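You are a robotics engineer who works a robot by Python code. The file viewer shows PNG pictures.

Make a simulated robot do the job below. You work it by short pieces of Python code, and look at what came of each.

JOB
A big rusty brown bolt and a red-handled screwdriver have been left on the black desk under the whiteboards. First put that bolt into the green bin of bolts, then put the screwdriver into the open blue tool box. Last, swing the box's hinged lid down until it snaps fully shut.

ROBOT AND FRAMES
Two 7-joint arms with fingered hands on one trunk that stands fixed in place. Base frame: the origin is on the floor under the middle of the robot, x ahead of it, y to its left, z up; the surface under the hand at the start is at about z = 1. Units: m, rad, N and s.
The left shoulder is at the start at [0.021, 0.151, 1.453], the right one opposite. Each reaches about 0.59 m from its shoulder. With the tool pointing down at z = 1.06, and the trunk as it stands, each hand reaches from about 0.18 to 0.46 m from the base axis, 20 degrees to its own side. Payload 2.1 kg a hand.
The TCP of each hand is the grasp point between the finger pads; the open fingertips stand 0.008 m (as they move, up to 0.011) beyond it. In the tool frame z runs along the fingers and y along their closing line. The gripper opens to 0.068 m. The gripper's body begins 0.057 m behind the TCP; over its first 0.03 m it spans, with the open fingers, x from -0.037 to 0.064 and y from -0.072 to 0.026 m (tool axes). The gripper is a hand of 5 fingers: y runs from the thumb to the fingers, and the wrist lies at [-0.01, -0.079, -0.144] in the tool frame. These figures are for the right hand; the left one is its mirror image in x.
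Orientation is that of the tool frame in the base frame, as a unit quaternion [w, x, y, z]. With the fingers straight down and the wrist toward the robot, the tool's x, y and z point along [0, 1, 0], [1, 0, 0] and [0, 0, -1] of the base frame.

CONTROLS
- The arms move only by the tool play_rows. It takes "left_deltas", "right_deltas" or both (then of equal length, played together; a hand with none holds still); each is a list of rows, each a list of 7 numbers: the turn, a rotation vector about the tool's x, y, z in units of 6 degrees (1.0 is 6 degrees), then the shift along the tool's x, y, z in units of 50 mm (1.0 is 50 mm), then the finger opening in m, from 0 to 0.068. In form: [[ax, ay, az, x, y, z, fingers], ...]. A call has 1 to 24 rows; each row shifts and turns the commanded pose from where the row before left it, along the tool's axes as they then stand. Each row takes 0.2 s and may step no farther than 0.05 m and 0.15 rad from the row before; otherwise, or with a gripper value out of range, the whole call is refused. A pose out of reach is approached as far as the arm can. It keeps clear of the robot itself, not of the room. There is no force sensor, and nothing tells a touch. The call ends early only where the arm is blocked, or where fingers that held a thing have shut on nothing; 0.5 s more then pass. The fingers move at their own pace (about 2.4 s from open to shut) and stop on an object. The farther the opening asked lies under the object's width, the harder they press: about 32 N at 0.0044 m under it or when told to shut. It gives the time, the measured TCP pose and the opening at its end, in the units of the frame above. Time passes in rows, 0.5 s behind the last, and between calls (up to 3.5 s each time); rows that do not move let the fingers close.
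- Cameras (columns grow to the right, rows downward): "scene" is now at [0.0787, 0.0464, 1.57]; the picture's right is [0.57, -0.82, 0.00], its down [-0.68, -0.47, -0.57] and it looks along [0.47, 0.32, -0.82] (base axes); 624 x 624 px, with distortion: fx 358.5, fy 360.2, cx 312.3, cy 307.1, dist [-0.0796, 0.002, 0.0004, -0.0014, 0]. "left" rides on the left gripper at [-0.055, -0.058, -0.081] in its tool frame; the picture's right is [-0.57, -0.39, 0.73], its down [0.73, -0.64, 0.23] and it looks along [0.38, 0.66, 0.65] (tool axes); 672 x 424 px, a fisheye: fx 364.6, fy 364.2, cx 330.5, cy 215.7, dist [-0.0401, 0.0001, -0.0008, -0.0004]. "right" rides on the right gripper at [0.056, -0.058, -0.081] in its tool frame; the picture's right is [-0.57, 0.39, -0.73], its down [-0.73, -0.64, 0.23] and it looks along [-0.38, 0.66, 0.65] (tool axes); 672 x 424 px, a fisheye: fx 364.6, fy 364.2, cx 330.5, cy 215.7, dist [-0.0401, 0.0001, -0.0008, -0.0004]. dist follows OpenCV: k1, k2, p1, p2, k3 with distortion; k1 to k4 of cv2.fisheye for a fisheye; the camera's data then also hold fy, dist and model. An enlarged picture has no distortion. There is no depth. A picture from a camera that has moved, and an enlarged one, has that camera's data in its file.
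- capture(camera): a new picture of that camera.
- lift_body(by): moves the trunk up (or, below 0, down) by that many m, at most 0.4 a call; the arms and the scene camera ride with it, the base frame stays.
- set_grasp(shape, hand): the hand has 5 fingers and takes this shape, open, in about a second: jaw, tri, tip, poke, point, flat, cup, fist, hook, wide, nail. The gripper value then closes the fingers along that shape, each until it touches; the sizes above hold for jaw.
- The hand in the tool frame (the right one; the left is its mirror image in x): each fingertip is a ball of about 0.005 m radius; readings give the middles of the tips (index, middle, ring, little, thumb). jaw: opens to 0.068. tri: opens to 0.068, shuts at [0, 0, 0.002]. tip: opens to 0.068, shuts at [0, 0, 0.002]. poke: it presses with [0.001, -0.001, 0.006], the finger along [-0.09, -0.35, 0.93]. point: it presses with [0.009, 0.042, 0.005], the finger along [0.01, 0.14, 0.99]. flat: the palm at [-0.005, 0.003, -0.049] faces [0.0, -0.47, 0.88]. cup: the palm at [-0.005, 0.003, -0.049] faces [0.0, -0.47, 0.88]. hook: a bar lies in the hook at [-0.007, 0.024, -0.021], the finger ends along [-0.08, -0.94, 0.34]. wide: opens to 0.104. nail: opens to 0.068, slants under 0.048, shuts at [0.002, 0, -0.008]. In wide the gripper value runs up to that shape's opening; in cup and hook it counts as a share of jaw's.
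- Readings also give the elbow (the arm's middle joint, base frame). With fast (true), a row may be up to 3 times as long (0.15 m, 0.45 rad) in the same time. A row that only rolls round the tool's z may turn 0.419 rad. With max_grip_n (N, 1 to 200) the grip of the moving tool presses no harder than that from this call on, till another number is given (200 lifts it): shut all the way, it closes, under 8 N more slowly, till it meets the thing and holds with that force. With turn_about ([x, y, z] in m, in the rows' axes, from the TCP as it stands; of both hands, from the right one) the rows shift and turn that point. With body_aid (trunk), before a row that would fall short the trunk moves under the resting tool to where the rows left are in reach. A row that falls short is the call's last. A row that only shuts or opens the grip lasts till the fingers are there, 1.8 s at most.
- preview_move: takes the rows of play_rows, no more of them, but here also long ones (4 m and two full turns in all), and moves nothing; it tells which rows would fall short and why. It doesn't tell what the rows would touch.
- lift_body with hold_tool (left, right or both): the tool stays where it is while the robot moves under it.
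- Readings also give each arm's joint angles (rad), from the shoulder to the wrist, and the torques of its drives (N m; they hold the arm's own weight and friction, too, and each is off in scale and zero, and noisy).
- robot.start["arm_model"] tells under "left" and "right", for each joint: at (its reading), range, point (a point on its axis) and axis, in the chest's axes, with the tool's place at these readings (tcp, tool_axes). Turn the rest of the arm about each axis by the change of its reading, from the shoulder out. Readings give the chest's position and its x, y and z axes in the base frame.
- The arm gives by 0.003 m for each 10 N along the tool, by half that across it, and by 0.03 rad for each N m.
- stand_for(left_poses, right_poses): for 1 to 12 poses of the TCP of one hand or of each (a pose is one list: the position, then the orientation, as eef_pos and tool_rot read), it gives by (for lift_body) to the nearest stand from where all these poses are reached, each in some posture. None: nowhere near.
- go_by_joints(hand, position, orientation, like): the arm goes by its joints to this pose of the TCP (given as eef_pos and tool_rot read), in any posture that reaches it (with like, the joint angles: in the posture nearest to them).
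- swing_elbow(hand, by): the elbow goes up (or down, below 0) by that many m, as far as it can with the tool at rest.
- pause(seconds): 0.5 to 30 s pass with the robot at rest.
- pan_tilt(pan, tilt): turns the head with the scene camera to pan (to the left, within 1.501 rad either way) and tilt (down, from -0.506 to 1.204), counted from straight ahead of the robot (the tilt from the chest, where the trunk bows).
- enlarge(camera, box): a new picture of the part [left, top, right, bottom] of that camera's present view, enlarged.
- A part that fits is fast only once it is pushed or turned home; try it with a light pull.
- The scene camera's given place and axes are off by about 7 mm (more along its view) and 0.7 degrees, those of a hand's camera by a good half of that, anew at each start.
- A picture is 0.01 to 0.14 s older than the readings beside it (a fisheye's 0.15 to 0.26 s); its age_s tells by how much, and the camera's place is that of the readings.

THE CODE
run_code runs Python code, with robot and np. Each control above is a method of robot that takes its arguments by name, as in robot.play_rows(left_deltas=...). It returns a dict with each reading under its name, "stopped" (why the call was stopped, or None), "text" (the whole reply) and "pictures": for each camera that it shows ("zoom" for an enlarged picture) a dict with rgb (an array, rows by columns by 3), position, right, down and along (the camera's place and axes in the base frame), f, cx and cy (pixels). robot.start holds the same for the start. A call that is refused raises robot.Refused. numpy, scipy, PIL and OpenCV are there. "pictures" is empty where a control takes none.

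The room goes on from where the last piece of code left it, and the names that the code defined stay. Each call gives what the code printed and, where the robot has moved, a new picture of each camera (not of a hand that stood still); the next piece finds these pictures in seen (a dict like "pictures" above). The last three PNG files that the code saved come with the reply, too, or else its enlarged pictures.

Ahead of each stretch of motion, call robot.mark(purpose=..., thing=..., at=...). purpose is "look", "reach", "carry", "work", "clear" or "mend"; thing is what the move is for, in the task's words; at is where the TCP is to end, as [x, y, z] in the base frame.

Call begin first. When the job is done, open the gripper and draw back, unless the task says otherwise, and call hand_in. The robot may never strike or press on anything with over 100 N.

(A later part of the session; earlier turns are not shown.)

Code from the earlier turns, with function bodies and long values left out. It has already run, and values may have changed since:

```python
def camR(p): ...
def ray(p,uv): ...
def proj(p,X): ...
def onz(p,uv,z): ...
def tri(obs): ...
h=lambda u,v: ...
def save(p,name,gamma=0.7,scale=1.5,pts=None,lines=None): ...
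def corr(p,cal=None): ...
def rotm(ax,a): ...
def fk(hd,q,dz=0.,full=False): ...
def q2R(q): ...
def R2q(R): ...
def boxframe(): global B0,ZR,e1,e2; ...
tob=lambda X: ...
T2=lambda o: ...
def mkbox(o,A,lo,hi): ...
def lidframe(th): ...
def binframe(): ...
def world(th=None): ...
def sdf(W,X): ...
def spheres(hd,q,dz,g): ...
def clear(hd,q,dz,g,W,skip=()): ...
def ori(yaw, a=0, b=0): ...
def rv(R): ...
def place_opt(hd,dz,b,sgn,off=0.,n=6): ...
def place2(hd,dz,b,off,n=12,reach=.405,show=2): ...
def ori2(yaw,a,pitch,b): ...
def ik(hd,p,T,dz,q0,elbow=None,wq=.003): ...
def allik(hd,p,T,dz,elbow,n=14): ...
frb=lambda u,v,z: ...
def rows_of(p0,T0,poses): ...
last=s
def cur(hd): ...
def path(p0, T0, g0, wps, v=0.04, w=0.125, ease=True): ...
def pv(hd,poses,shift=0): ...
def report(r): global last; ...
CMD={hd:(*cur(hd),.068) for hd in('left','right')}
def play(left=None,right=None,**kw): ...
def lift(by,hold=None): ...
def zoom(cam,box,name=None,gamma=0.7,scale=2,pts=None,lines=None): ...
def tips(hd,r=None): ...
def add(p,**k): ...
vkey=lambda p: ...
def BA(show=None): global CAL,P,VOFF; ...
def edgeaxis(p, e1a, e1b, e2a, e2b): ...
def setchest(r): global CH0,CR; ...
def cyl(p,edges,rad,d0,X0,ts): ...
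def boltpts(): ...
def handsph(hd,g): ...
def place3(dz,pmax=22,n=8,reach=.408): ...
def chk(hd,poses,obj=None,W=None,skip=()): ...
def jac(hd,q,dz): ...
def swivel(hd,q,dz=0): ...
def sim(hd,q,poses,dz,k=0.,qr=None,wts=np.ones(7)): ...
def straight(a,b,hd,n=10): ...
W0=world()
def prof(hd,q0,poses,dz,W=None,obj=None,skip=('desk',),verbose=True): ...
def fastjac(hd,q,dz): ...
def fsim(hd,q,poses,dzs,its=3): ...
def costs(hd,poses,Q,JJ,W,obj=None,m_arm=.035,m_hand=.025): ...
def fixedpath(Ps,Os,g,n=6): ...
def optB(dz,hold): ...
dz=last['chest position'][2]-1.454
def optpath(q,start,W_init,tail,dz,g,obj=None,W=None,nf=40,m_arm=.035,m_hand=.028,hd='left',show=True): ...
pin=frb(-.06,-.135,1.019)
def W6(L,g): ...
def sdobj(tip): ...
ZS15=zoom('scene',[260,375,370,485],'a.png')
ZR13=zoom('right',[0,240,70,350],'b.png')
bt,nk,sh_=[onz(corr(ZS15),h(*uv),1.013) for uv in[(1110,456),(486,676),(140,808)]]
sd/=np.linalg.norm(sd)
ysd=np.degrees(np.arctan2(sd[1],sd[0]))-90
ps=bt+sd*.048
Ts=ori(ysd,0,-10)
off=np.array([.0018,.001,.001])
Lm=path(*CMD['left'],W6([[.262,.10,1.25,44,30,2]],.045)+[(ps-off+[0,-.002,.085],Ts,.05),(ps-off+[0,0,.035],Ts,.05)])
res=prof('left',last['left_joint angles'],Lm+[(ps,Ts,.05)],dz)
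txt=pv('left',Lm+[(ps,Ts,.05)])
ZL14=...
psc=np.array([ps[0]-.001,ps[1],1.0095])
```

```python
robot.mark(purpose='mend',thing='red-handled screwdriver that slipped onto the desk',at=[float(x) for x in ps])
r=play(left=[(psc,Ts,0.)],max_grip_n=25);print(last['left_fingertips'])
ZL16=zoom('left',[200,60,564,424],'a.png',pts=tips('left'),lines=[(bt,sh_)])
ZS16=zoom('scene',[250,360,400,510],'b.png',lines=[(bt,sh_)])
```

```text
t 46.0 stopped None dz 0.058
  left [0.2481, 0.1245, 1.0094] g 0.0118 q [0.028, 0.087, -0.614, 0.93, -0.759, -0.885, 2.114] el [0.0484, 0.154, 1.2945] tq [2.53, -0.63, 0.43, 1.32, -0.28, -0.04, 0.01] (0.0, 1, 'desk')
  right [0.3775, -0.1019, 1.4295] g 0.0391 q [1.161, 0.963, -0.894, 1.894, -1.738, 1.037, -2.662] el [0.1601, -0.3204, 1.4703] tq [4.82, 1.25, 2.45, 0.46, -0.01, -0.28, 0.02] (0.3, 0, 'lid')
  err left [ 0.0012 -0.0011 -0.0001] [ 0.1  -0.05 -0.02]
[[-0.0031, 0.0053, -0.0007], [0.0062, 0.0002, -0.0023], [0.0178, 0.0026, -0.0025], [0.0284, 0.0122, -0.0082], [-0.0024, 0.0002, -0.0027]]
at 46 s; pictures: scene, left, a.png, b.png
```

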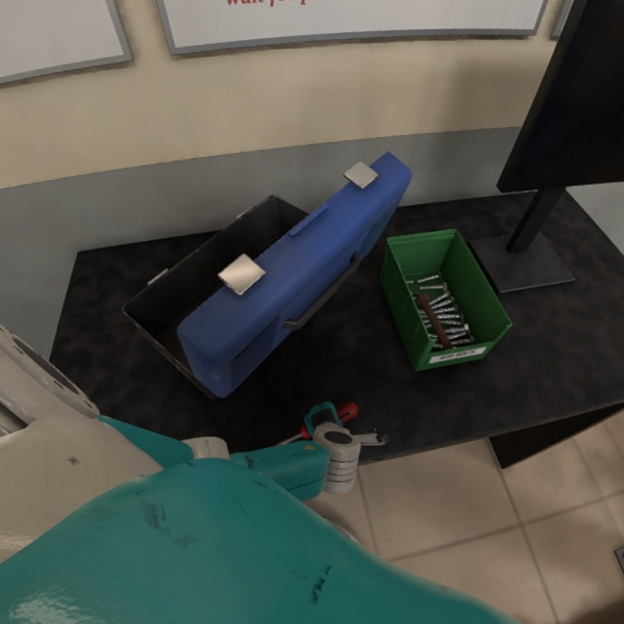

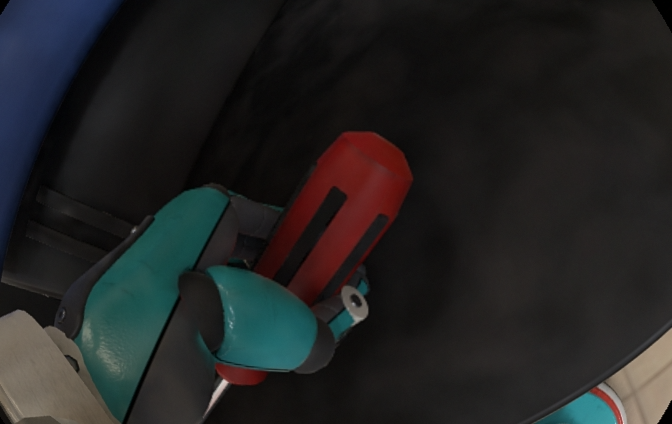

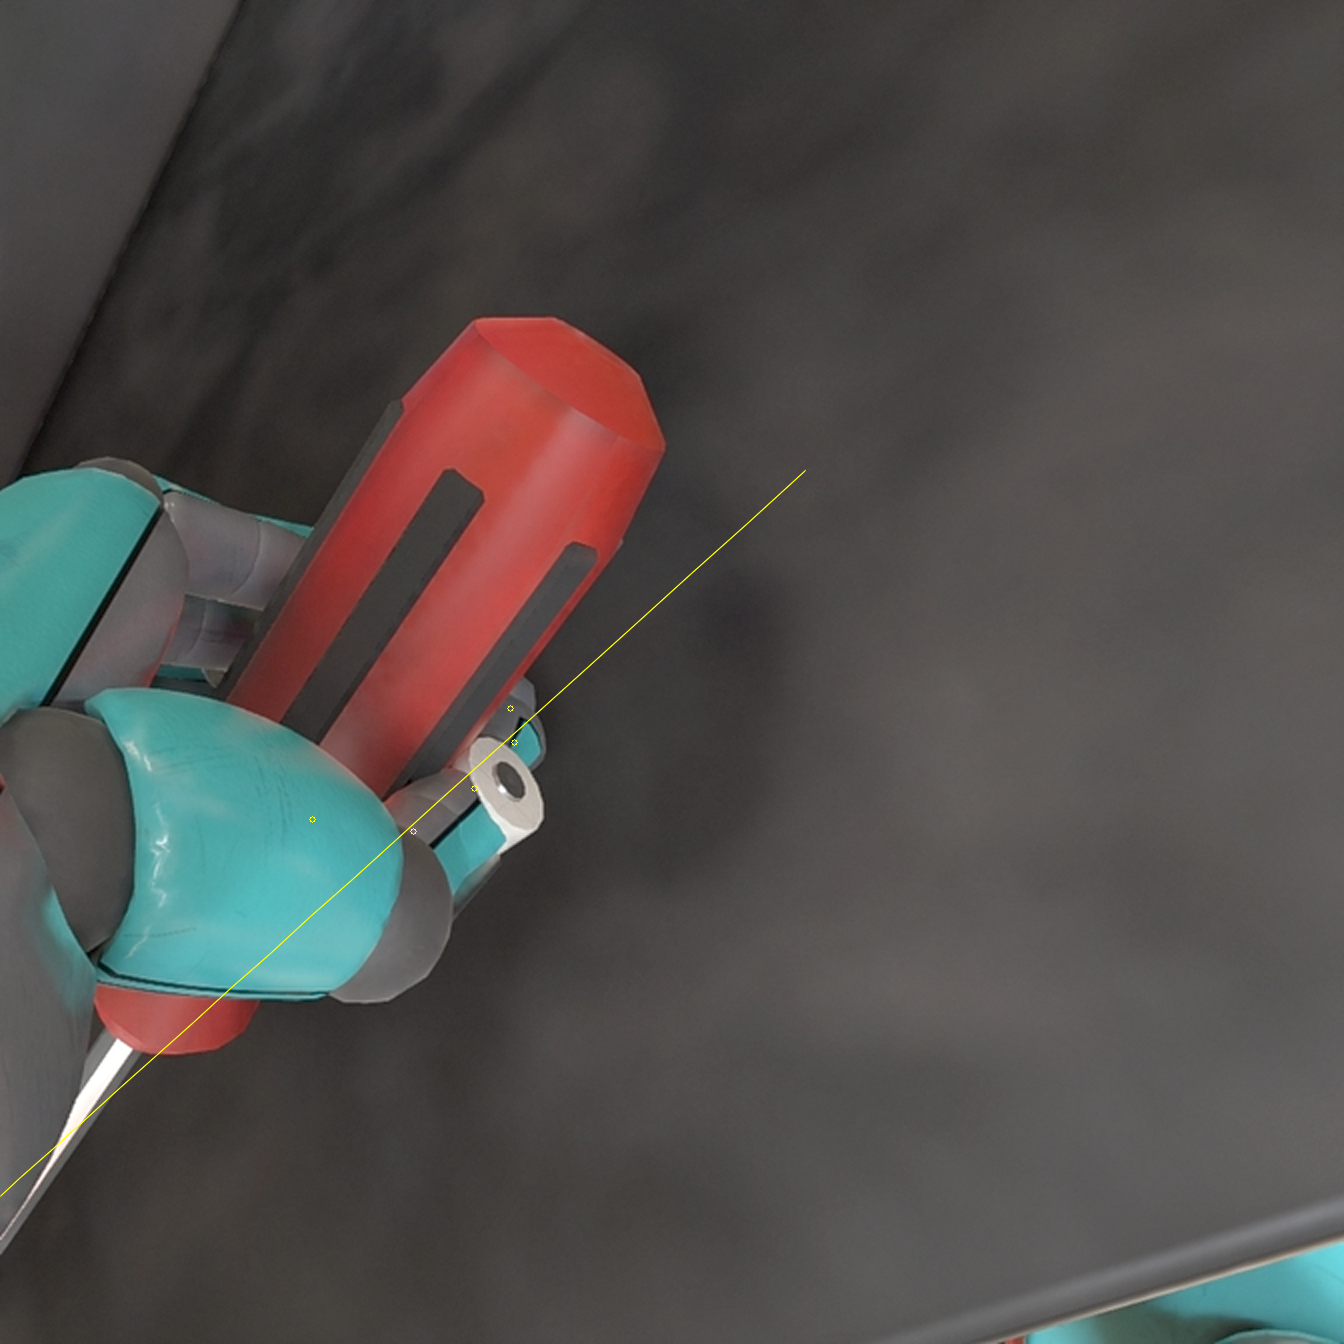

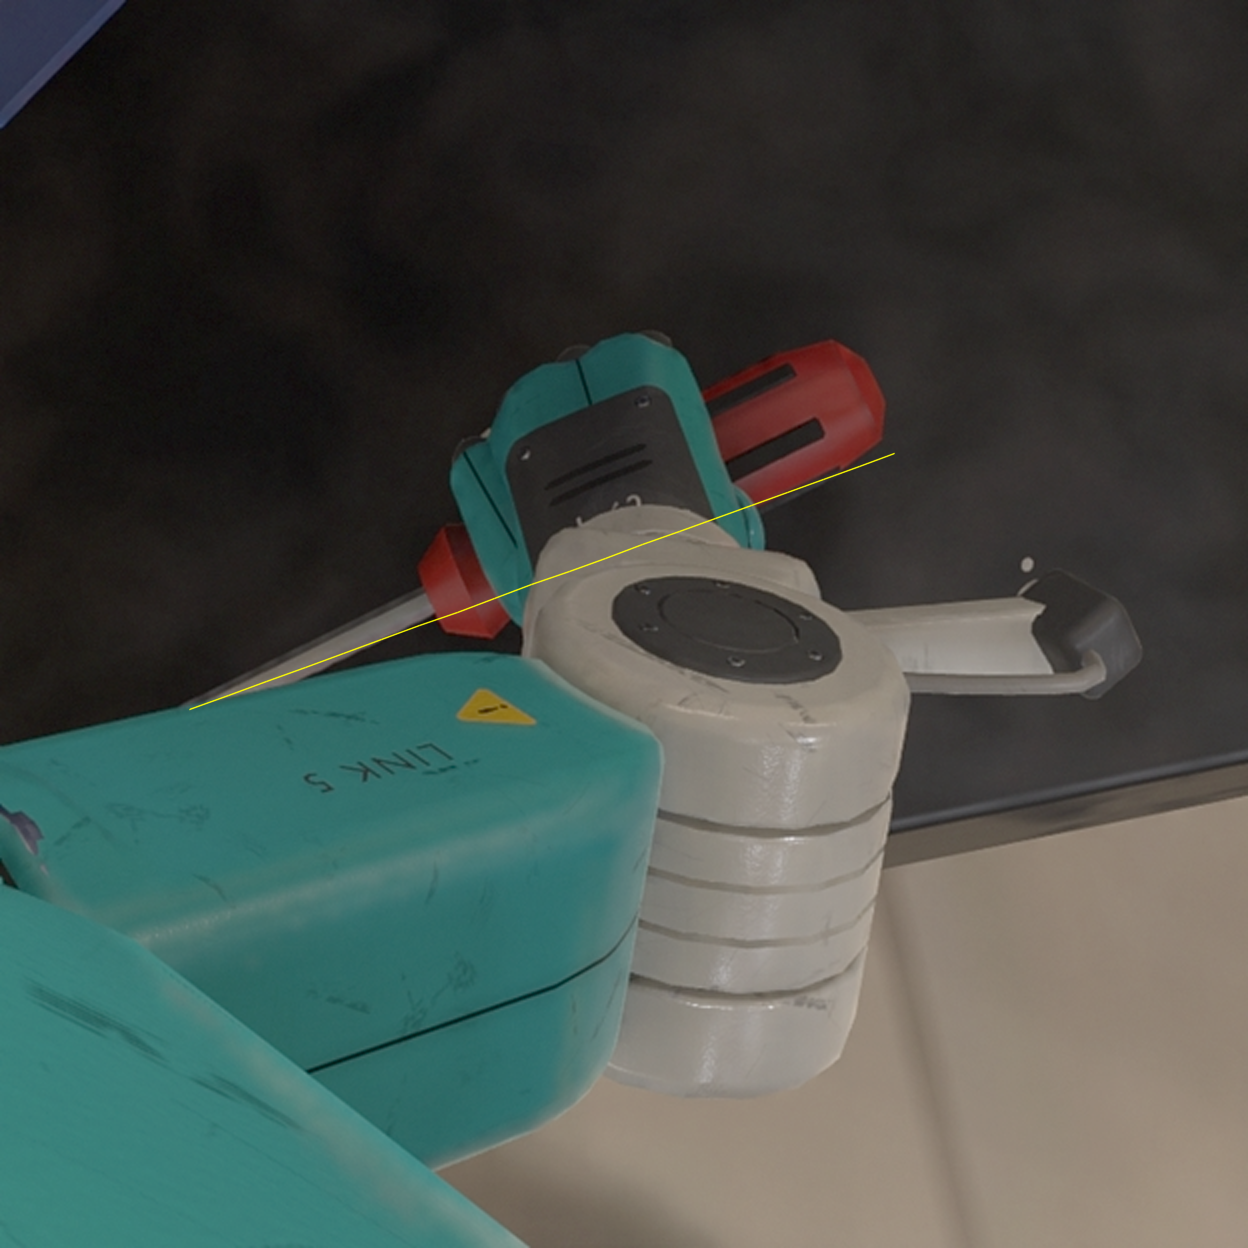

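```python
L3=path(*CMD['left'],W6([[.252,.116,1.06,52,3,-4]],0.),v=.02,w=.07)
robot.mark(purpose='carry',thing='red-handled screwdriver into the open blue tool box',at=[float(x) for x in pin])
r=play(left=L3);print(last['left_fingertips']);p,T=cur('left')
ZL17=zoom('left',[170,100,494,424],'a.png')
ZS17=zoom('scene',[245,350,405,510],'b.png')
```

```text
t 47.2 stopped None dz 0.06
  left [0.2541, 0.1166, 1.0601] g 0.0095 q [-0.033, 0.129, -0.642, 1.314, -0.665, -1.21, 1.826] el [0.0334, 0.1628, 1.296] tq [2.58, -1.0, 0.6, 1.58, -0.37, 0.02, 0.03] (0.054, 1, 'desk')
  right [0.3776, -0.1018, 1.4292] g 0.0391 q [1.159, 0.963, -0.895, 1.894, -1.74, 1.033, -2.663] el [0.1601, -0.3204, 1.4703] tq [5.01, 1.77, 2.65, 0.65, -0.03, -0.24, 0.05] (0.301, 0, 'lid')
  err left [0.0021 0.0006 0.0001] [-0.1  -0.15 -0.  ]
[[-0.0053, 0.0037, -0.0001], [0.0065, -0.0024, -0.0029], [0.0168, -0.0007, -0.0016], [0.0279, 0.0088, -0.0087], [-0.0012, -0.0013, -0.0022]]
at 47 s; pictures: scene, left, a.png, b.png
```

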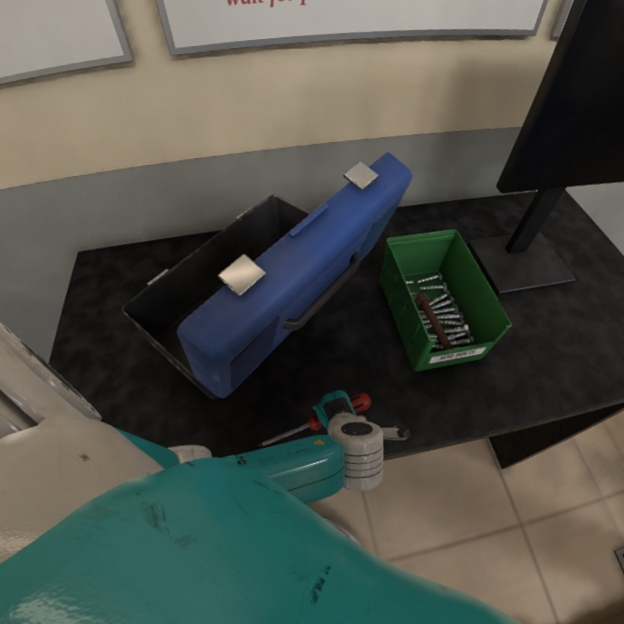

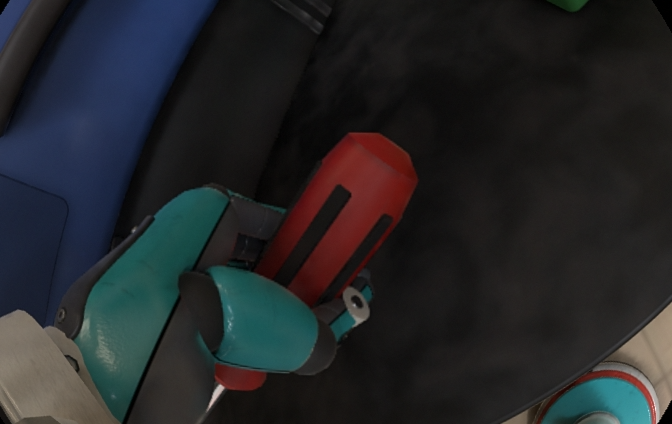

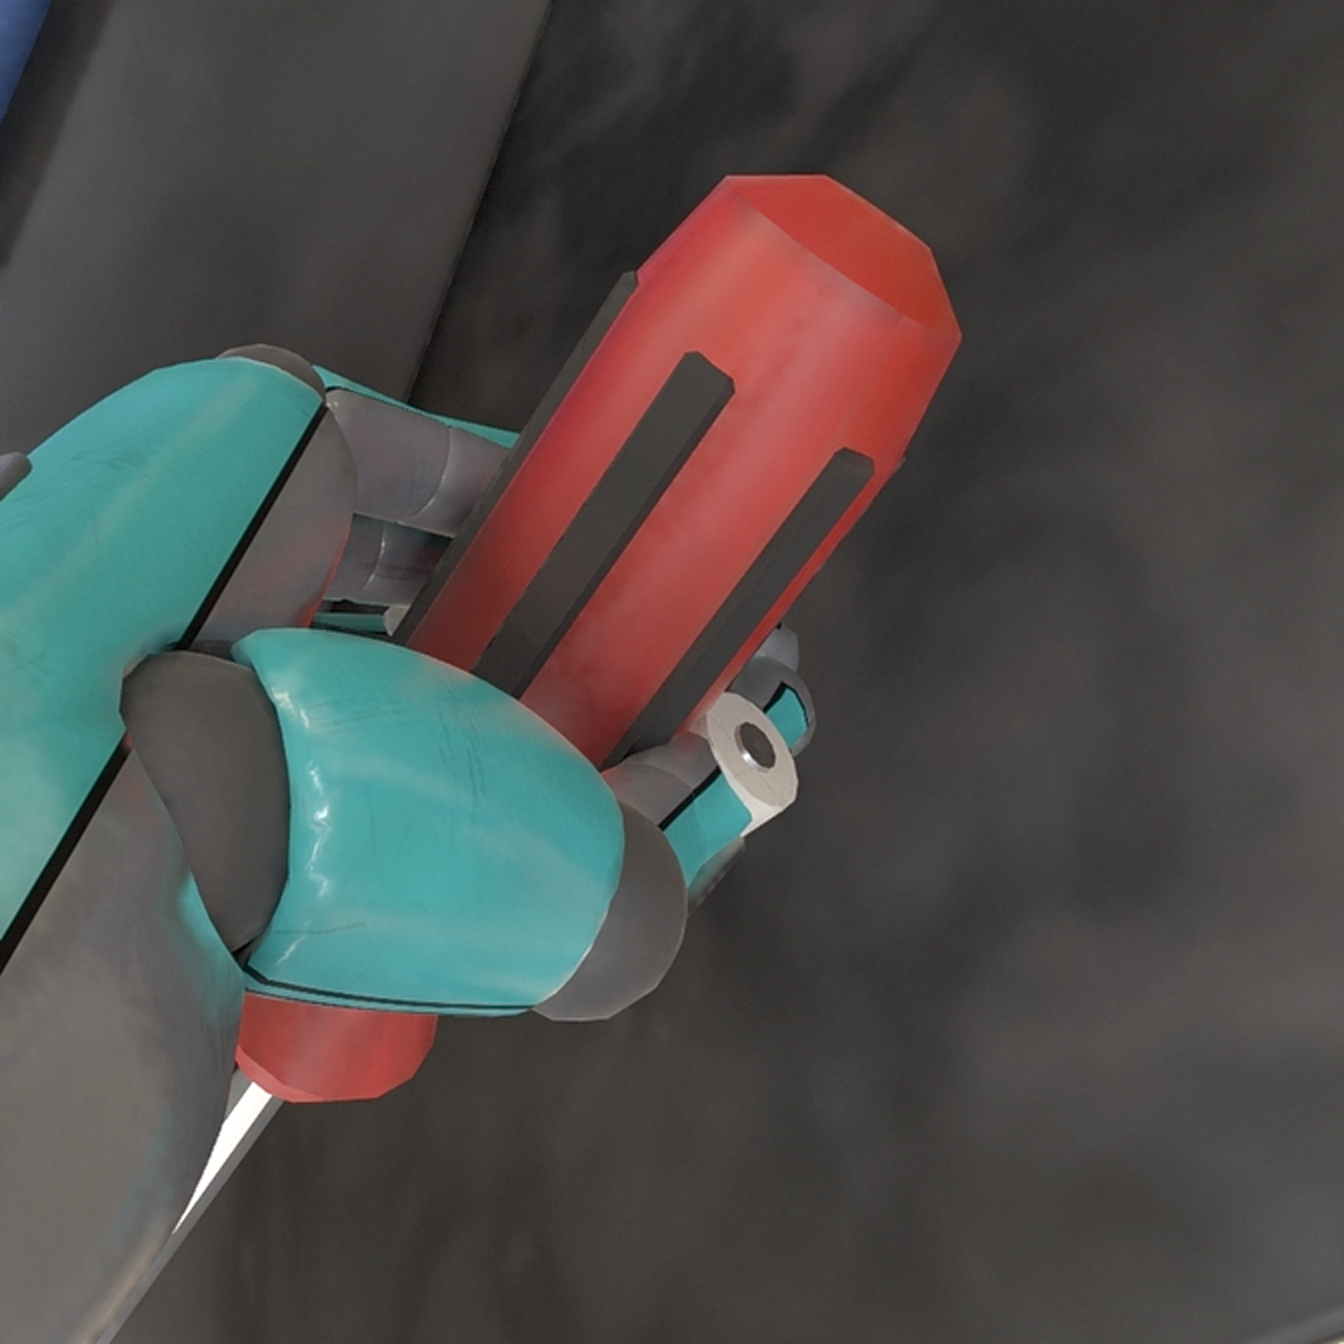

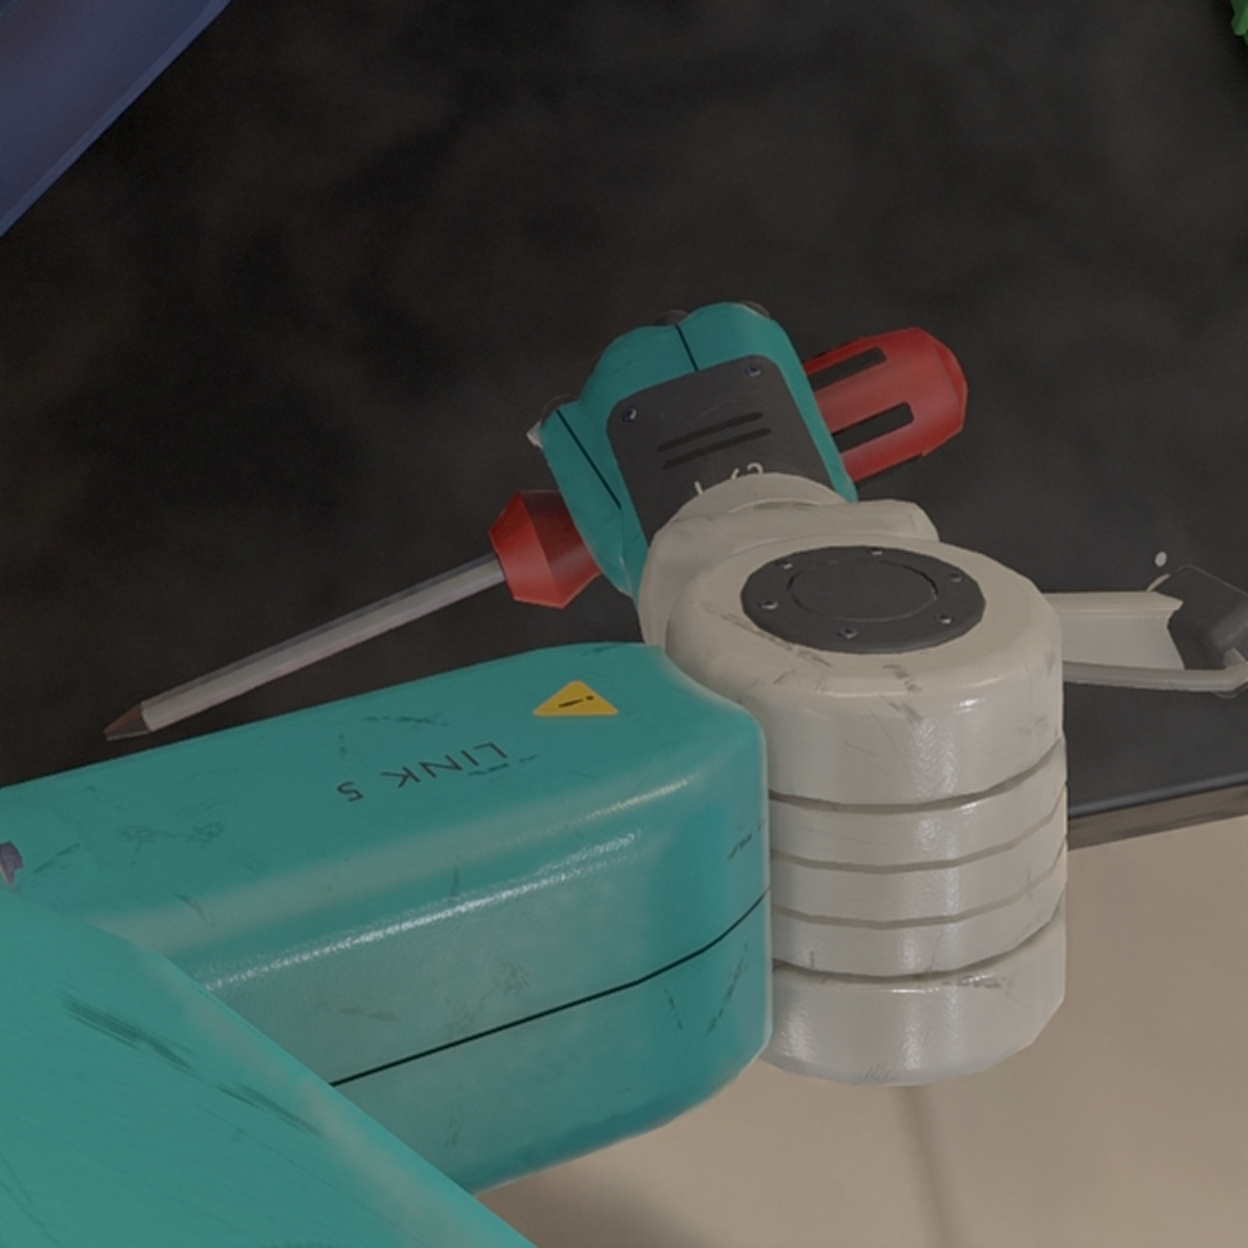

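```python
def plane(z,a,b):
    z=corr(z);n=np.cross(ray(z,h(*a))[1],ray(z,h(*b))[1]);return z['position'],n/np.linalg.norm(n)
o,n=plane(ZL17,(845,256),(258,1087))
ends=[]
for uv in((105,736),(497,568),(964,376)):
    c,d=ray(corr(ZS17),h(*uv));ends.append((c+d*((o-c)@n)/(d@n)-p)@T)
print(np.array(ends),np.linalg.norm(ends[0]-ends[2]))
STIP,SBUTT=ends[0],ends[2];d=(STIP-SBUTT)/np.linalg.norm(STIP-SBUTT)
SD=(np.array([SBUTT+x*d for x in(.012,.035,.06,.085,.11,.13,.15,.17,.183)]),np.array([.014]*4+[.005]*5))
La=path(*CMD['left'],W6([[.256,.08,1.265,40,35,2],[.278,.112,1.358,40,51,10]],0.),w=.125)
Lb=path(*La[-1],W6([[.333,.325,1.364,10,24,3],[*(pin+[0,0,.225]),-52,0,2]],0.),w=.125)
print(prof('left',last['left_joint angles'],La+Lb,dz,obj=SD),len(La),len(Lb));print(pv('left',(La+Lb)[:24]))
```

```text
[[ 0.1338 -0.0091 -0.0265]
 [ 0.0522 -0.0025 -0.0255]
 [-0.0493  0.0037 -0.0264]] 0.18358003428816178
[0.252 0.108 1.078] [-0.06  0.13 -0.68  1.41 -0.72 -1.28  1.8 ] el [0.027 0.161 1.294] 7 (0.083, 24, 'lid')  obj 0.073 lid
[0.252 0.095 1.115] [-0.1   0.13 -0.74  1.58 -0.82 -1.41  1.72] el [0.018 0.161 1.294] 3 (0.09, 11, 'handle')  obj 0.071 lid
[0.253 0.087 1.153] [-0.11  0.13 -0.8   1.73 -0.93 -1.53  1.63] el [0.014 0.16  1.294] 1 (0.091, 7, 'handle')  obj 0.067 lid
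[0.254 0.082 1.192] [-0.1   0.13 -0.86  1.85 -1.05 -1.64  1.51] el [0.014 0.158 1.294] 0 (0.095, 7, 'handle')  obj 0.061 lid
[0.255 0.08  1.231] [-0.08  0.12 -0.92  1.95 -1.17 -1.74  1.38] el [0.019 0.155 1.294] 1 (0.097, 23, 'lid')  obj 0.053 lid
[0.256 0.08  1.27 ] [-0.03  0.1  -0.98  2.03 -1.3  -1.81  1.23] el [0.027 0.151 1.294] 2 (0.091, 23, 'lid')  obj 0.044 lid
[0.263 0.088 1.307] [ 0.03  0.09 -1.    2.09 -1.41 -1.85  1.08] el [0.041 0.149 1.295] 6 (0.08, 23, 'lid')  obj 0.041 lid
[0.273 0.103 1.342] [ 0.11  0.1  -0.97  2.14 -1.48 -1.87  0.94] el [0.058 0.15  1.297] 10 (0.064, 23, 'lid')  obj 0.059 lid
[0.278 0.112 1.358] [ 0.15  0.11 -0.95  2.15 -1.51 -1.86  0.87] el [0.067 0.152 1.299] 12 (0.056, 23, 'lid')  obj 0.072 lid
[0.284 0.131 1.359] [ 0.13  0.18 -0.89  2.25 -1.4  -1.82  0.85] el [0.065 0.169 1.299] 15 (0.048, 23, 'lid')  obj 0.067 lid
[0.295 0.169 1.361] [ 0.1   0.34 -0.71  2.41 -1.12 -1.75  0.84] el [0.061 0.206 1.305] 22 (0.03, 24, 'lid')  obj 0.056 latchn
[0.305 0.206 1.362] [ 0.05  0.51 -0.46  2.5  -0.76 -1.66  0.85] el [0.053 0.246 1.319] 32 (0.015, 25, 'lid')  obj 0.047 latchn
[0.316 0.244 1.363] [-0.04  0.69 -0.17  2.5  -0.36 -1.52  0.89] el [0.039 0.284 1.341] 44 (0.028, 25, 'lid')  obj 0.042 latchn
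[0.325 0.279 1.364] [-0.15  0.84  0.1   2.42  0.   -1.32  0.87] el [0.024 0.313 1.368] 53 (0.035, 4, 'lid')  obj 0.047 lid
[0.331 0.306 1.364] [-0.26  0.96  0.31  2.3   0.31 -1.12  0.77] el [0.013 0.332 1.392] 60 (0.055, 4, 'lid')  obj 0.050 lid
[0.333 0.325 1.364] [-0.35  1.05  0.44  2.18  0.58 -0.97  0.62] el [0.008 0.344 1.413] 65 (0.07, 8, 'latchn')  obj 0.056 lid
[0.333 0.336 1.362] [-0.43  1.13  0.53  2.07  0.82 -0.86  0.42] el [0.006 0.352 1.431] 69 (0.07, 16, 'latchn')  obj 0.061 lid
[0.333 0.346 1.357] [-0.49  1.2   0.57  1.94  1.08 -0.78  0.17] el [0.008 0.357 1.445] 73 (0.07, 16, 'latchn')  obj 0.063 lid
[0.332 0.355 1.348] [-0.5   1.26  0.55  1.81  1.35 -0.74 -0.11] el [0.013 0.361 1.456] 77 (0.07, 16, 'latchn')  obj 0.065 lid
[0.331 0.363 1.336] [-0.45  1.32  0.45  1.67  1.6  -0.74 -0.41] el [0.022 0.363 1.465] 81 (0.073, 16, 'latchn')  obj 0.066 lid
[0.328 0.369 1.323] [-0.31  1.38  0.24  1.52  1.84 -0.77 -0.69] el [0.033 0.364 1.472] 86 (0.076, 16, 'latchn')  obj 0.068 lid
[0.325 0.374 1.307] [-0.02  1.35 -0.03  1.38  1.92 -0.89 -0.91] el [0.045 0.362 1.464] 84 (0.081, 16, 'latchn')  obj 0.069 latchn
[0.32  0.378 1.29 ] [ 0.17  1.26 -0.14  1.24  1.88 -1.05 -1.09] el [0.057 0.355 1.448] 78 (0.088, 16, 'latchn')  obj 0.071 latchn
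[0.315 0.381 1.272] [ 0.29  1.18 -0.22  1.11  1.84 -1.17 -1.25] el [0.07  0.349 1.437] 74 (0.087, 5, 'lid')  obj 0.071 lid
[0.307 0.382 1.253] [ 0.38  1.12 -0.27  0.98  1.8  -1.27 -1.42] el [0.081 0.343 1.429] 72 (0.081, 5, 'lid')  obj 0.070 lid
[0.303 0.383 1.244] [ 0.41  1.1  -0.3   0.93  1.78 -1.3  -1.5 ] el [0.085 0.34  1.426] 71 (0.078, 5, 'lid')  obj 0.068 lid
(array([ 0.4124,  1.0962, -0.2981,  0.9305,  1.7807, -1.3015, -1.4968]), (0.015, 25, 'lid'), np.float64(0.01)) 9 17
every row is in reach
at 47 s; pictures: scene
```

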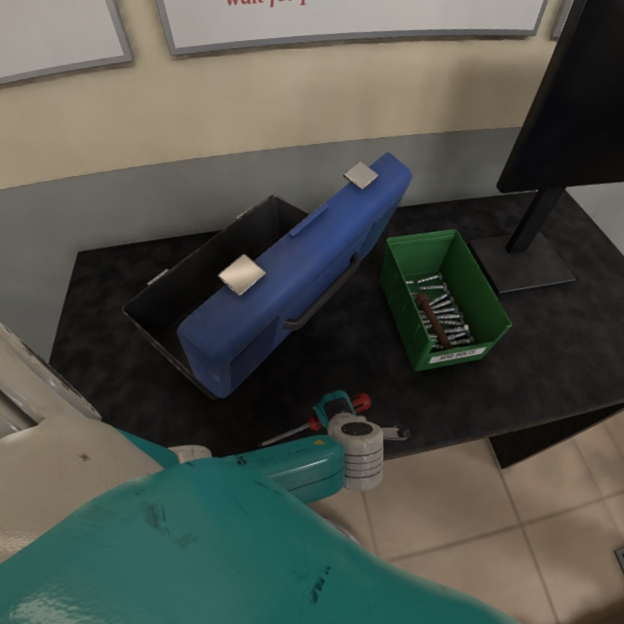

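```python
robot.mark(purpose='carry',thing='red-handled screwdriver into the open blue tool box',at=[float(x) for x in pin])
r=play(left=La);print(last['left_fingertips']);p,T=cur('left')
z=zoom('scene',[200,130,460,390],'b.png',lines=[(p+T@SBUTT,p+T@STIP)])
Lb=path(*La[-1],W6([[.336,.325,1.364,10,24,3],[*(pin+[0,0,.225]),-52,0,2]],0.),w=.125)
print(prof('left',last['left_joint angles'],Lb,dz,obj=SD),len(Lb));print(pv('left',Lb))
```

```text
t 49.5 stopped None dz 0.06
  left [0.2793, 0.113, 1.3602] g 0.0085 q [0.11, 0.079, -0.909, 2.169, -1.538, -1.805, 0.857] el [0.0589, 0.1484, 1.297] tq [2.82, -0.97, 0.55, 1.38, -0.37, 0.29, 0.03] (0.065, 23, 'lid')
  right [0.3775, -0.1019, 1.4294] g 0.0391 q [1.159, 0.963, -0.895, 1.897, -1.74, 1.035, -2.66] el [0.1601, -0.3204, 1.4703] tq [4.37, 1.77, 2.71, 0.73, 0.03, -0.31, 0.02] (0.3, 0, 'lid')
  err left [0.0013 0.001  0.0022] [-0.12  0.1   0.18]
[[-0.0053, 0.0037, -0.0001], [0.0074, -0.0021, -0.0017], [0.0174, -0.0014, -0.004], [0.0285, 0.0069, -0.0093], [-0.0012, -0.0013, -0.0022]]
[0.284 0.131 1.359] [ 0.09  0.15 -0.85  2.25 -1.42 -1.77  0.84] el [0.057 0.162 1.297] 11 (0.059, 23, 'lid')  obj 0.067 lid
[0.296 0.168 1.361] [ 0.07  0.29 -0.67  2.41 -1.14 -1.7   0.81] el [0.054 0.197 1.302] 18 (0.038, 25, 'lid')  obj 0.056 latchn
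[0.307 0.206 1.362] [ 0.03  0.45 -0.42  2.49 -0.78 -1.62  0.8 ] el [0.049 0.235 1.313] 28 (0.016, 25, 'lid')  obj 0.047 latchn
[0.318 0.244 1.363] [-0.04  0.61 -0.14  2.49 -0.37 -1.49  0.81] el [0.038 0.272 1.332] 39 (0.025, 25, 'lid')  obj 0.043 latchn
[0.327 0.278 1.364] [-0.12  0.76  0.12  2.41 -0.   -1.32  0.79] el [0.027 0.302 1.356] 48 (0.035, 4, 'lid')  obj 0.047 lid
[0.333 0.306 1.364] [-0.2   0.88  0.3   2.29  0.31 -1.15  0.69] el [0.018 0.323 1.379] 54 (0.055, 4, 'lid')  obj 0.050 lid
[0.336 0.324 1.364] [-0.27  0.99  0.41  2.16  0.58 -1.01  0.54] el [0.013 0.337 1.4  ] 60 (0.071, 4, 'lid')  obj 0.056 lid
[0.336 0.336 1.362] [-0.33  1.08  0.48  2.05  0.82 -0.92  0.36] el [0.011 0.347 1.418] 65 (0.07, 16, 'latchn')  obj 0.061 lid
[0.336 0.346 1.357] [-0.37  1.15  0.51  1.93  1.07 -0.84  0.13] el [0.013 0.353 1.433] 69 (0.07, 16, 'latchn')  obj 0.063 lid
[0.335 0.355 1.348] [-0.37  1.21  0.48  1.8   1.31 -0.81 -0.13] el [0.017 0.358 1.445] 73 (0.071, 16, 'latchn')  obj 0.065 lid
[0.333 0.363 1.337] [-0.31  1.26  0.38  1.66  1.54 -0.82 -0.41] el [0.025 0.36  1.452] 76 (0.073, 16, 'latchn')  obj 0.066 lid
[0.331 0.369 1.323] [-0.17  1.28  0.22  1.51  1.71 -0.87 -0.66] el [0.036 0.36  1.454] 77 (0.076, 16, 'latchn')  obj 0.068 lid
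[0.327 0.374 1.307] [ 0.02  1.25  0.05  1.37  1.78 -0.99 -0.88] el [0.047 0.357 1.447] 75 (0.081, 16, 'latchn')  obj 0.071 latchn
[0.322 0.378 1.29 ] [ 0.18  1.19 -0.06  1.23  1.78 -1.11 -1.07] el [0.06  0.351 1.438] 72 (0.088, 16, 'latchn')  obj 0.072 latchn
[0.316 0.381 1.272] [ 0.29  1.14 -0.13  1.1   1.76 -1.22 -1.24] el [0.072 0.346 1.43 ] 69 (0.087, 5, 'lid')  obj 0.072 lid
[0.308 0.382 1.253] [ 0.37  1.09 -0.19  0.98  1.73 -1.3  -1.41] el [0.082 0.34  1.424] 67 (0.081, 5, 'lid')  obj 0.070 lid
[0.303 0.383 1.244] [ 0.4   1.07 -0.22  0.93  1.72 -1.33 -1.49] el [0.086 0.338 1.422] 67 (0.078, 5, 'lid')  obj 0.068 lid
(array([ 0.3957,  1.0664, -0.219 ,  0.9305,  1.716 , -1.3341, -1.4908]), (0.016, 25, 'lid'), np.float64(0.02)) 17
every row is in reach
at 49 s; pictures: scene, left, b.png
```

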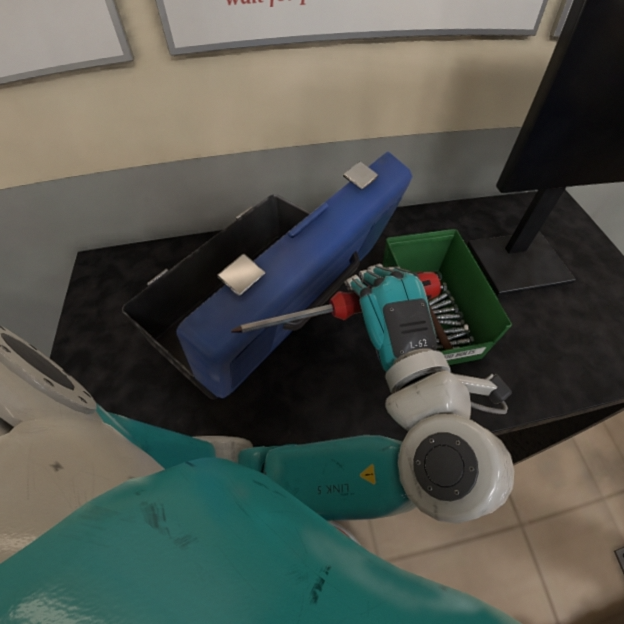

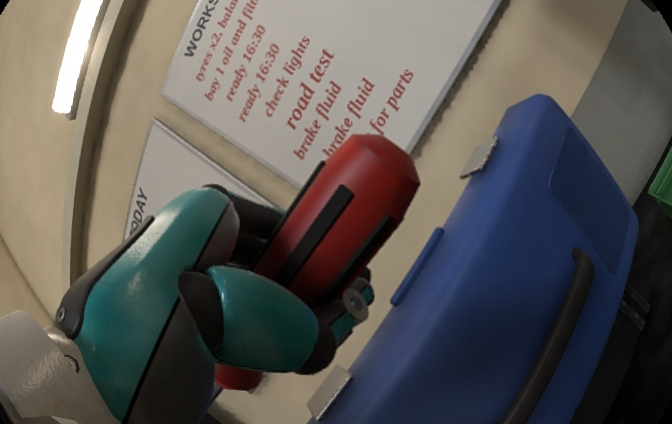

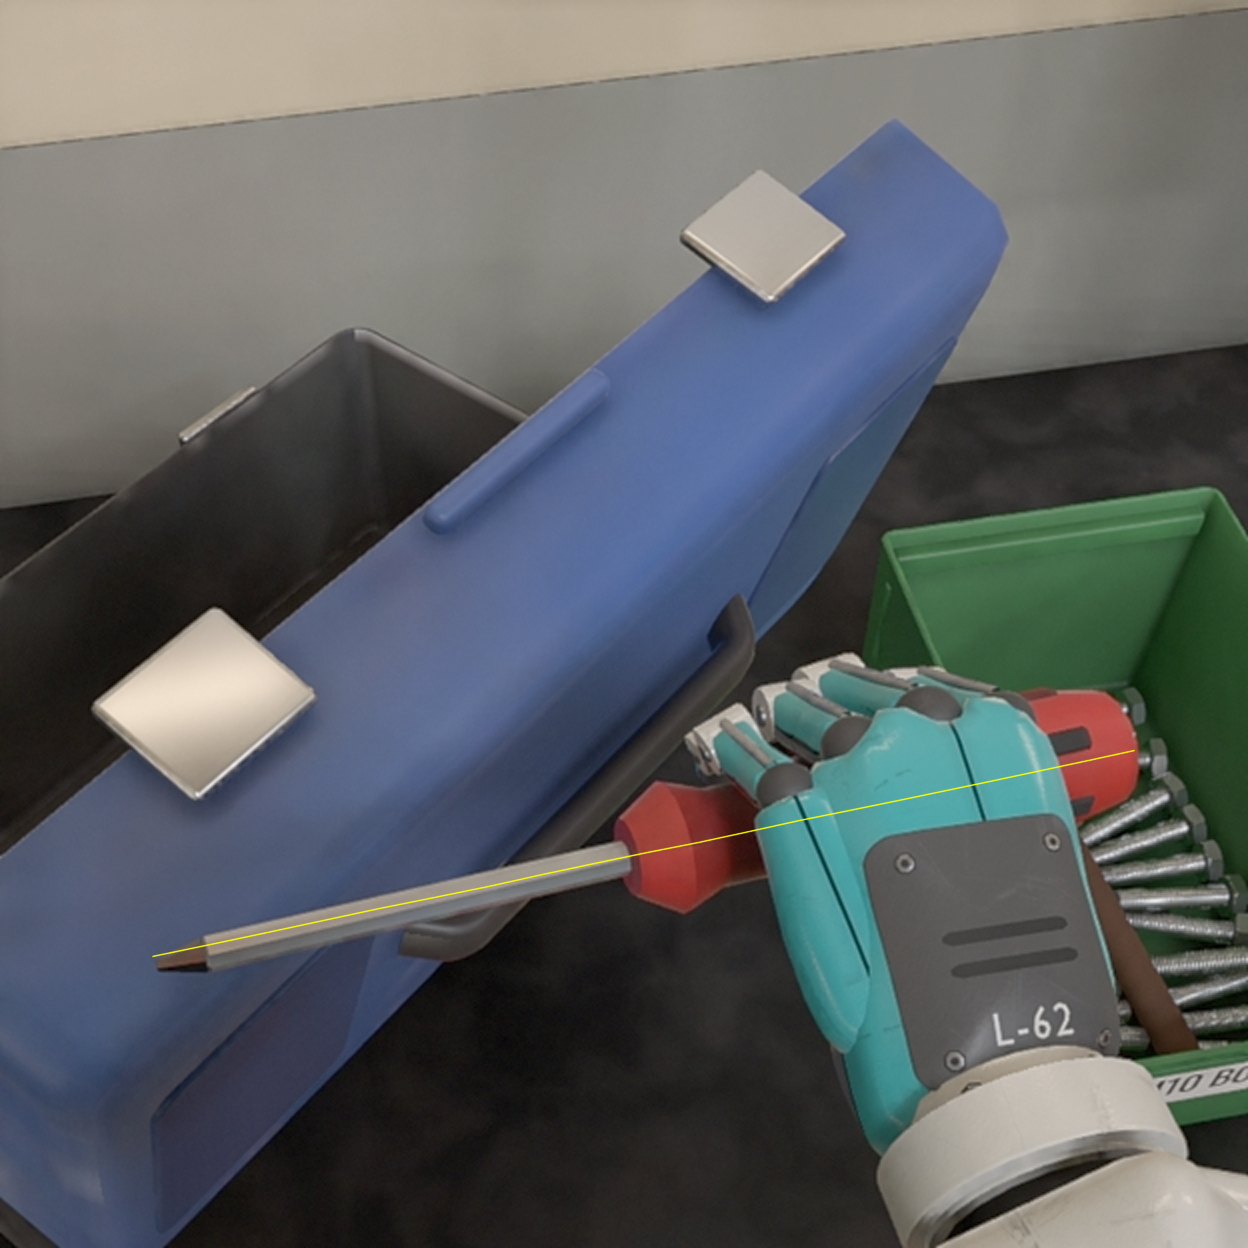

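```python
robot.mark(purpose='carry',thing='red-handled screwdriver into the open blue tool box',at=[float(x) for x in pin])
r=play(left=Lb);p,T=cur('left')
z=zoom('scene',[40,120,340,420],'b.png',lines=[(p+T@SBUTT,p+T@STIP)],pts=[P[k] for k in('nA','nB','nC','nD','c1','c4')])
for d_ in(-.06,-.12,-.16,-.19):
    print(d_,clear('left',last['left_joint angles'],dz+d_,.01,W0,['desk']),clear('right',last['right_joint angles'],dz+d_,.04,W0));chk('left',[(p+[0,0,d_],T,.01)],SD,skip=['desk'])
```

```text
t 53.4 stopped None dz 0.059
  left [0.3053, 0.3871, 1.243] g 0.0079 q [0.415, 1.072, -0.234, 0.902, 1.731, -1.333, -1.511] el [0.0865, 0.3404, 1.4209] tq [3.98, 4.8, 1.97, 0.85, 0.15, -0.02, -0.01] (0.081, 5, 'lid')
  right [0.3764, -0.0999, 1.4298] g 0.0391 q [1.157, 0.967, -0.894, 1.899, -1.74, 1.033, -2.66] el [0.1556, -0.3217, 1.4717] tq [4.88, 1.0, 2.51, 0.18, -0.02, -0.25, -0.01] (0.3, 0, 'lid')
  err left [ 0.0021  0.0045 -0.001 ] [-0.16 -0.48  0.31]
-0.06 (0.058, 23, 'lid') (0.27, 2, 'binFR')
[0.305 0.387 1.183] hand 0.069 5 lid  obj 0.058 0 lid
-0.12 (0.042, 22, 'lid') (0.218, 2, 'binFR')
[0.305 0.387 1.123] hand 0.046 5 boxback  obj 0.034 8 boxfront
-0.16 (0.038, 5, 'boxback') (0.187, 2, 'binFR')
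[0.305 0.387 1.083] hand 0.041 5 boxback  obj 0.021 8 boxfront
-0.19 (0.026, 16, 'boxnear') (0.165, 2, 'binFR')
[0.305 0.387 1.053] hand 0.029 16 boxnear  obj 0.021 8 boxfront
at 53 s; pictures: scene, left, b.png
```

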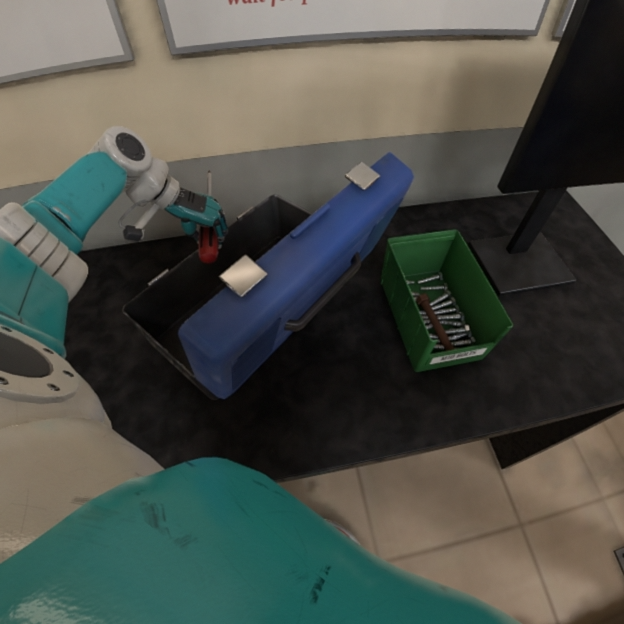

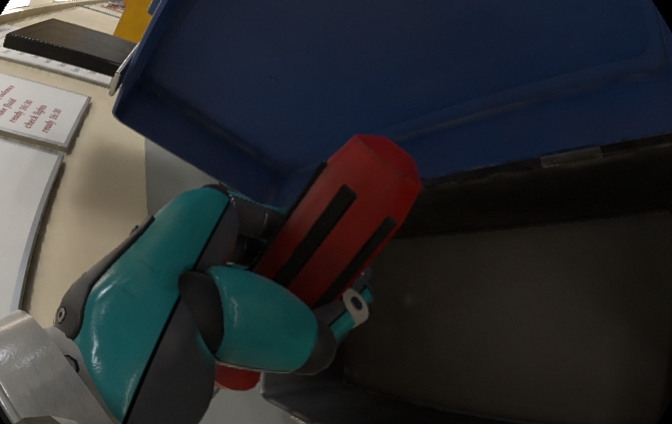

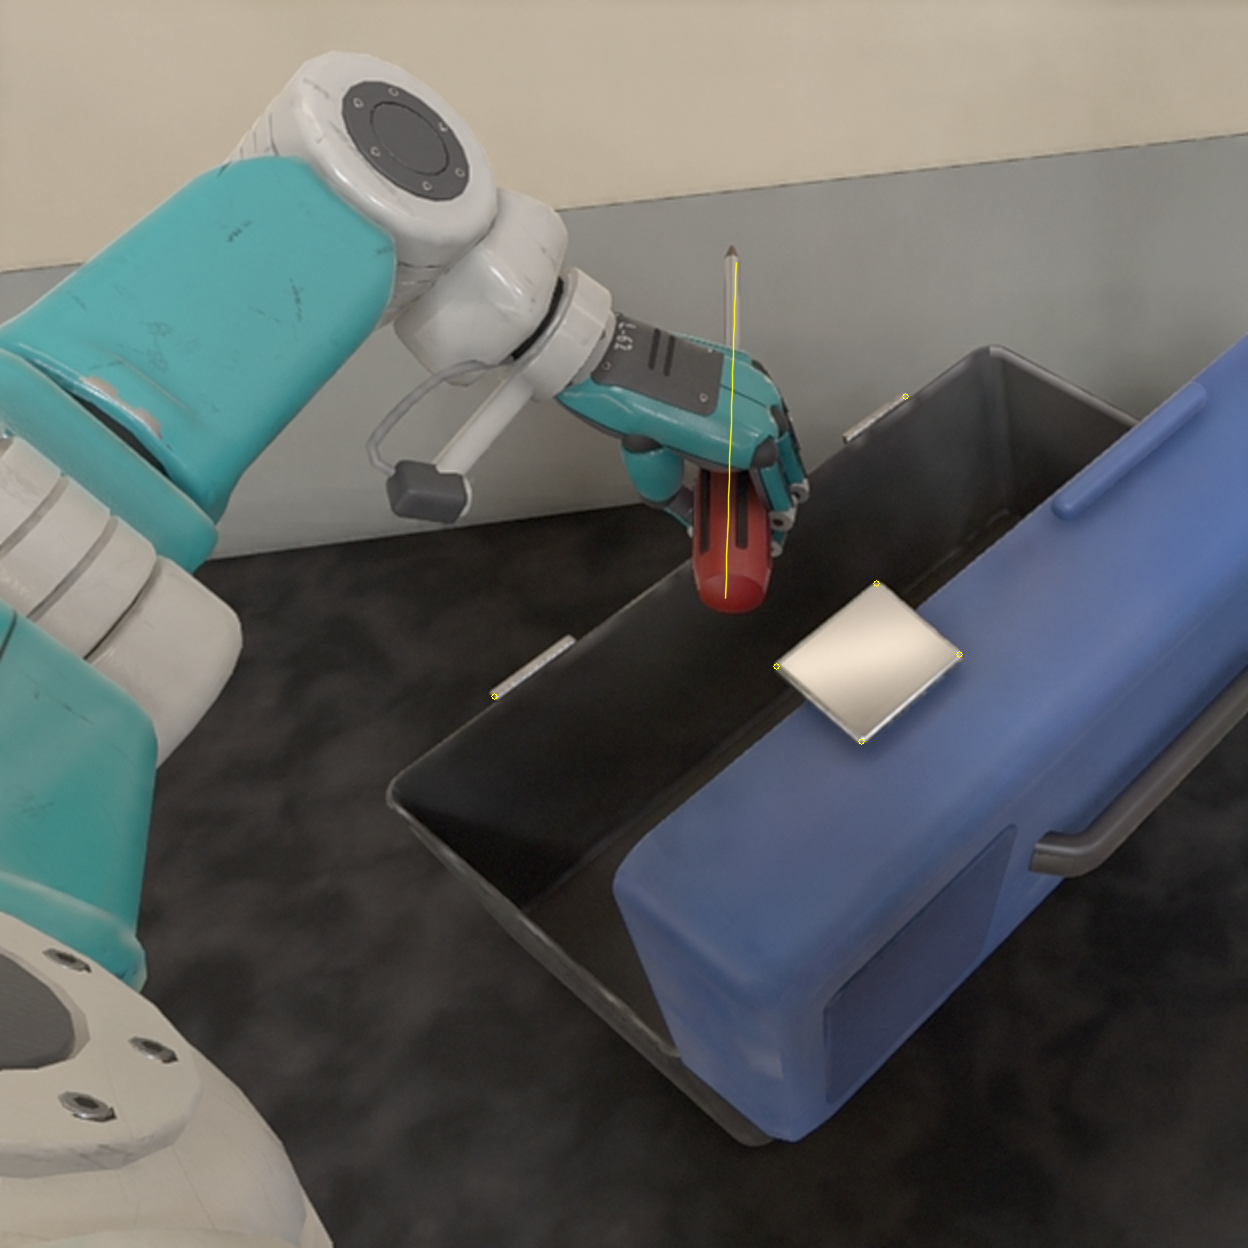

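```python
ZL18=zoom('left',[500,100,660,230],'c.png')
robot.mark(purpose='carry',thing='red-handled screwdriver into the open blue tool box',at=[float(x) for x in pin])
r=lift(-.195);setchest(last);dz=last['chest position'][2]-1.454;p,T=cur('left')
print(tob(p),tob(p+T@STIP),tob(p+T@SBUTT))
z=zoom('scene',[0,40,260,380],'b.png',lines=[(p+T@SBUTT,p+T@STIP)])
```

```text
t 56.4 stopped None dz -0.135
  left [0.3034, 0.3864, 1.0492] g 0.0078 q [0.363, 0.96, 0.079, 0.949, 1.482, -1.466, -1.489] el [0.089, 0.3322, 1.2076] tq [4.46, 4.69, 1.62, 1.09, 0.2, 0.07, -0.04] (0.025, 16, 'boxnear')
  right [0.3769, -0.1, 1.2356] g 0.0391 q [1.114, 0.949, -0.806, 1.925, -1.768, 1.082, -2.655] el [0.1579, -0.3177, 1.2684] tq [4.25, 1.53, 2.24, 0.23, -0.06, -0.36, -0.03] (0.169, 2, 'binFR')
[-0.0601 -0.1312  1.0492] [ 0.031  -0.0342  1.0808] [-0.0946 -0.1679  1.0737]
at 56 s; pictures: scene, right, left, c.png, b.png
```

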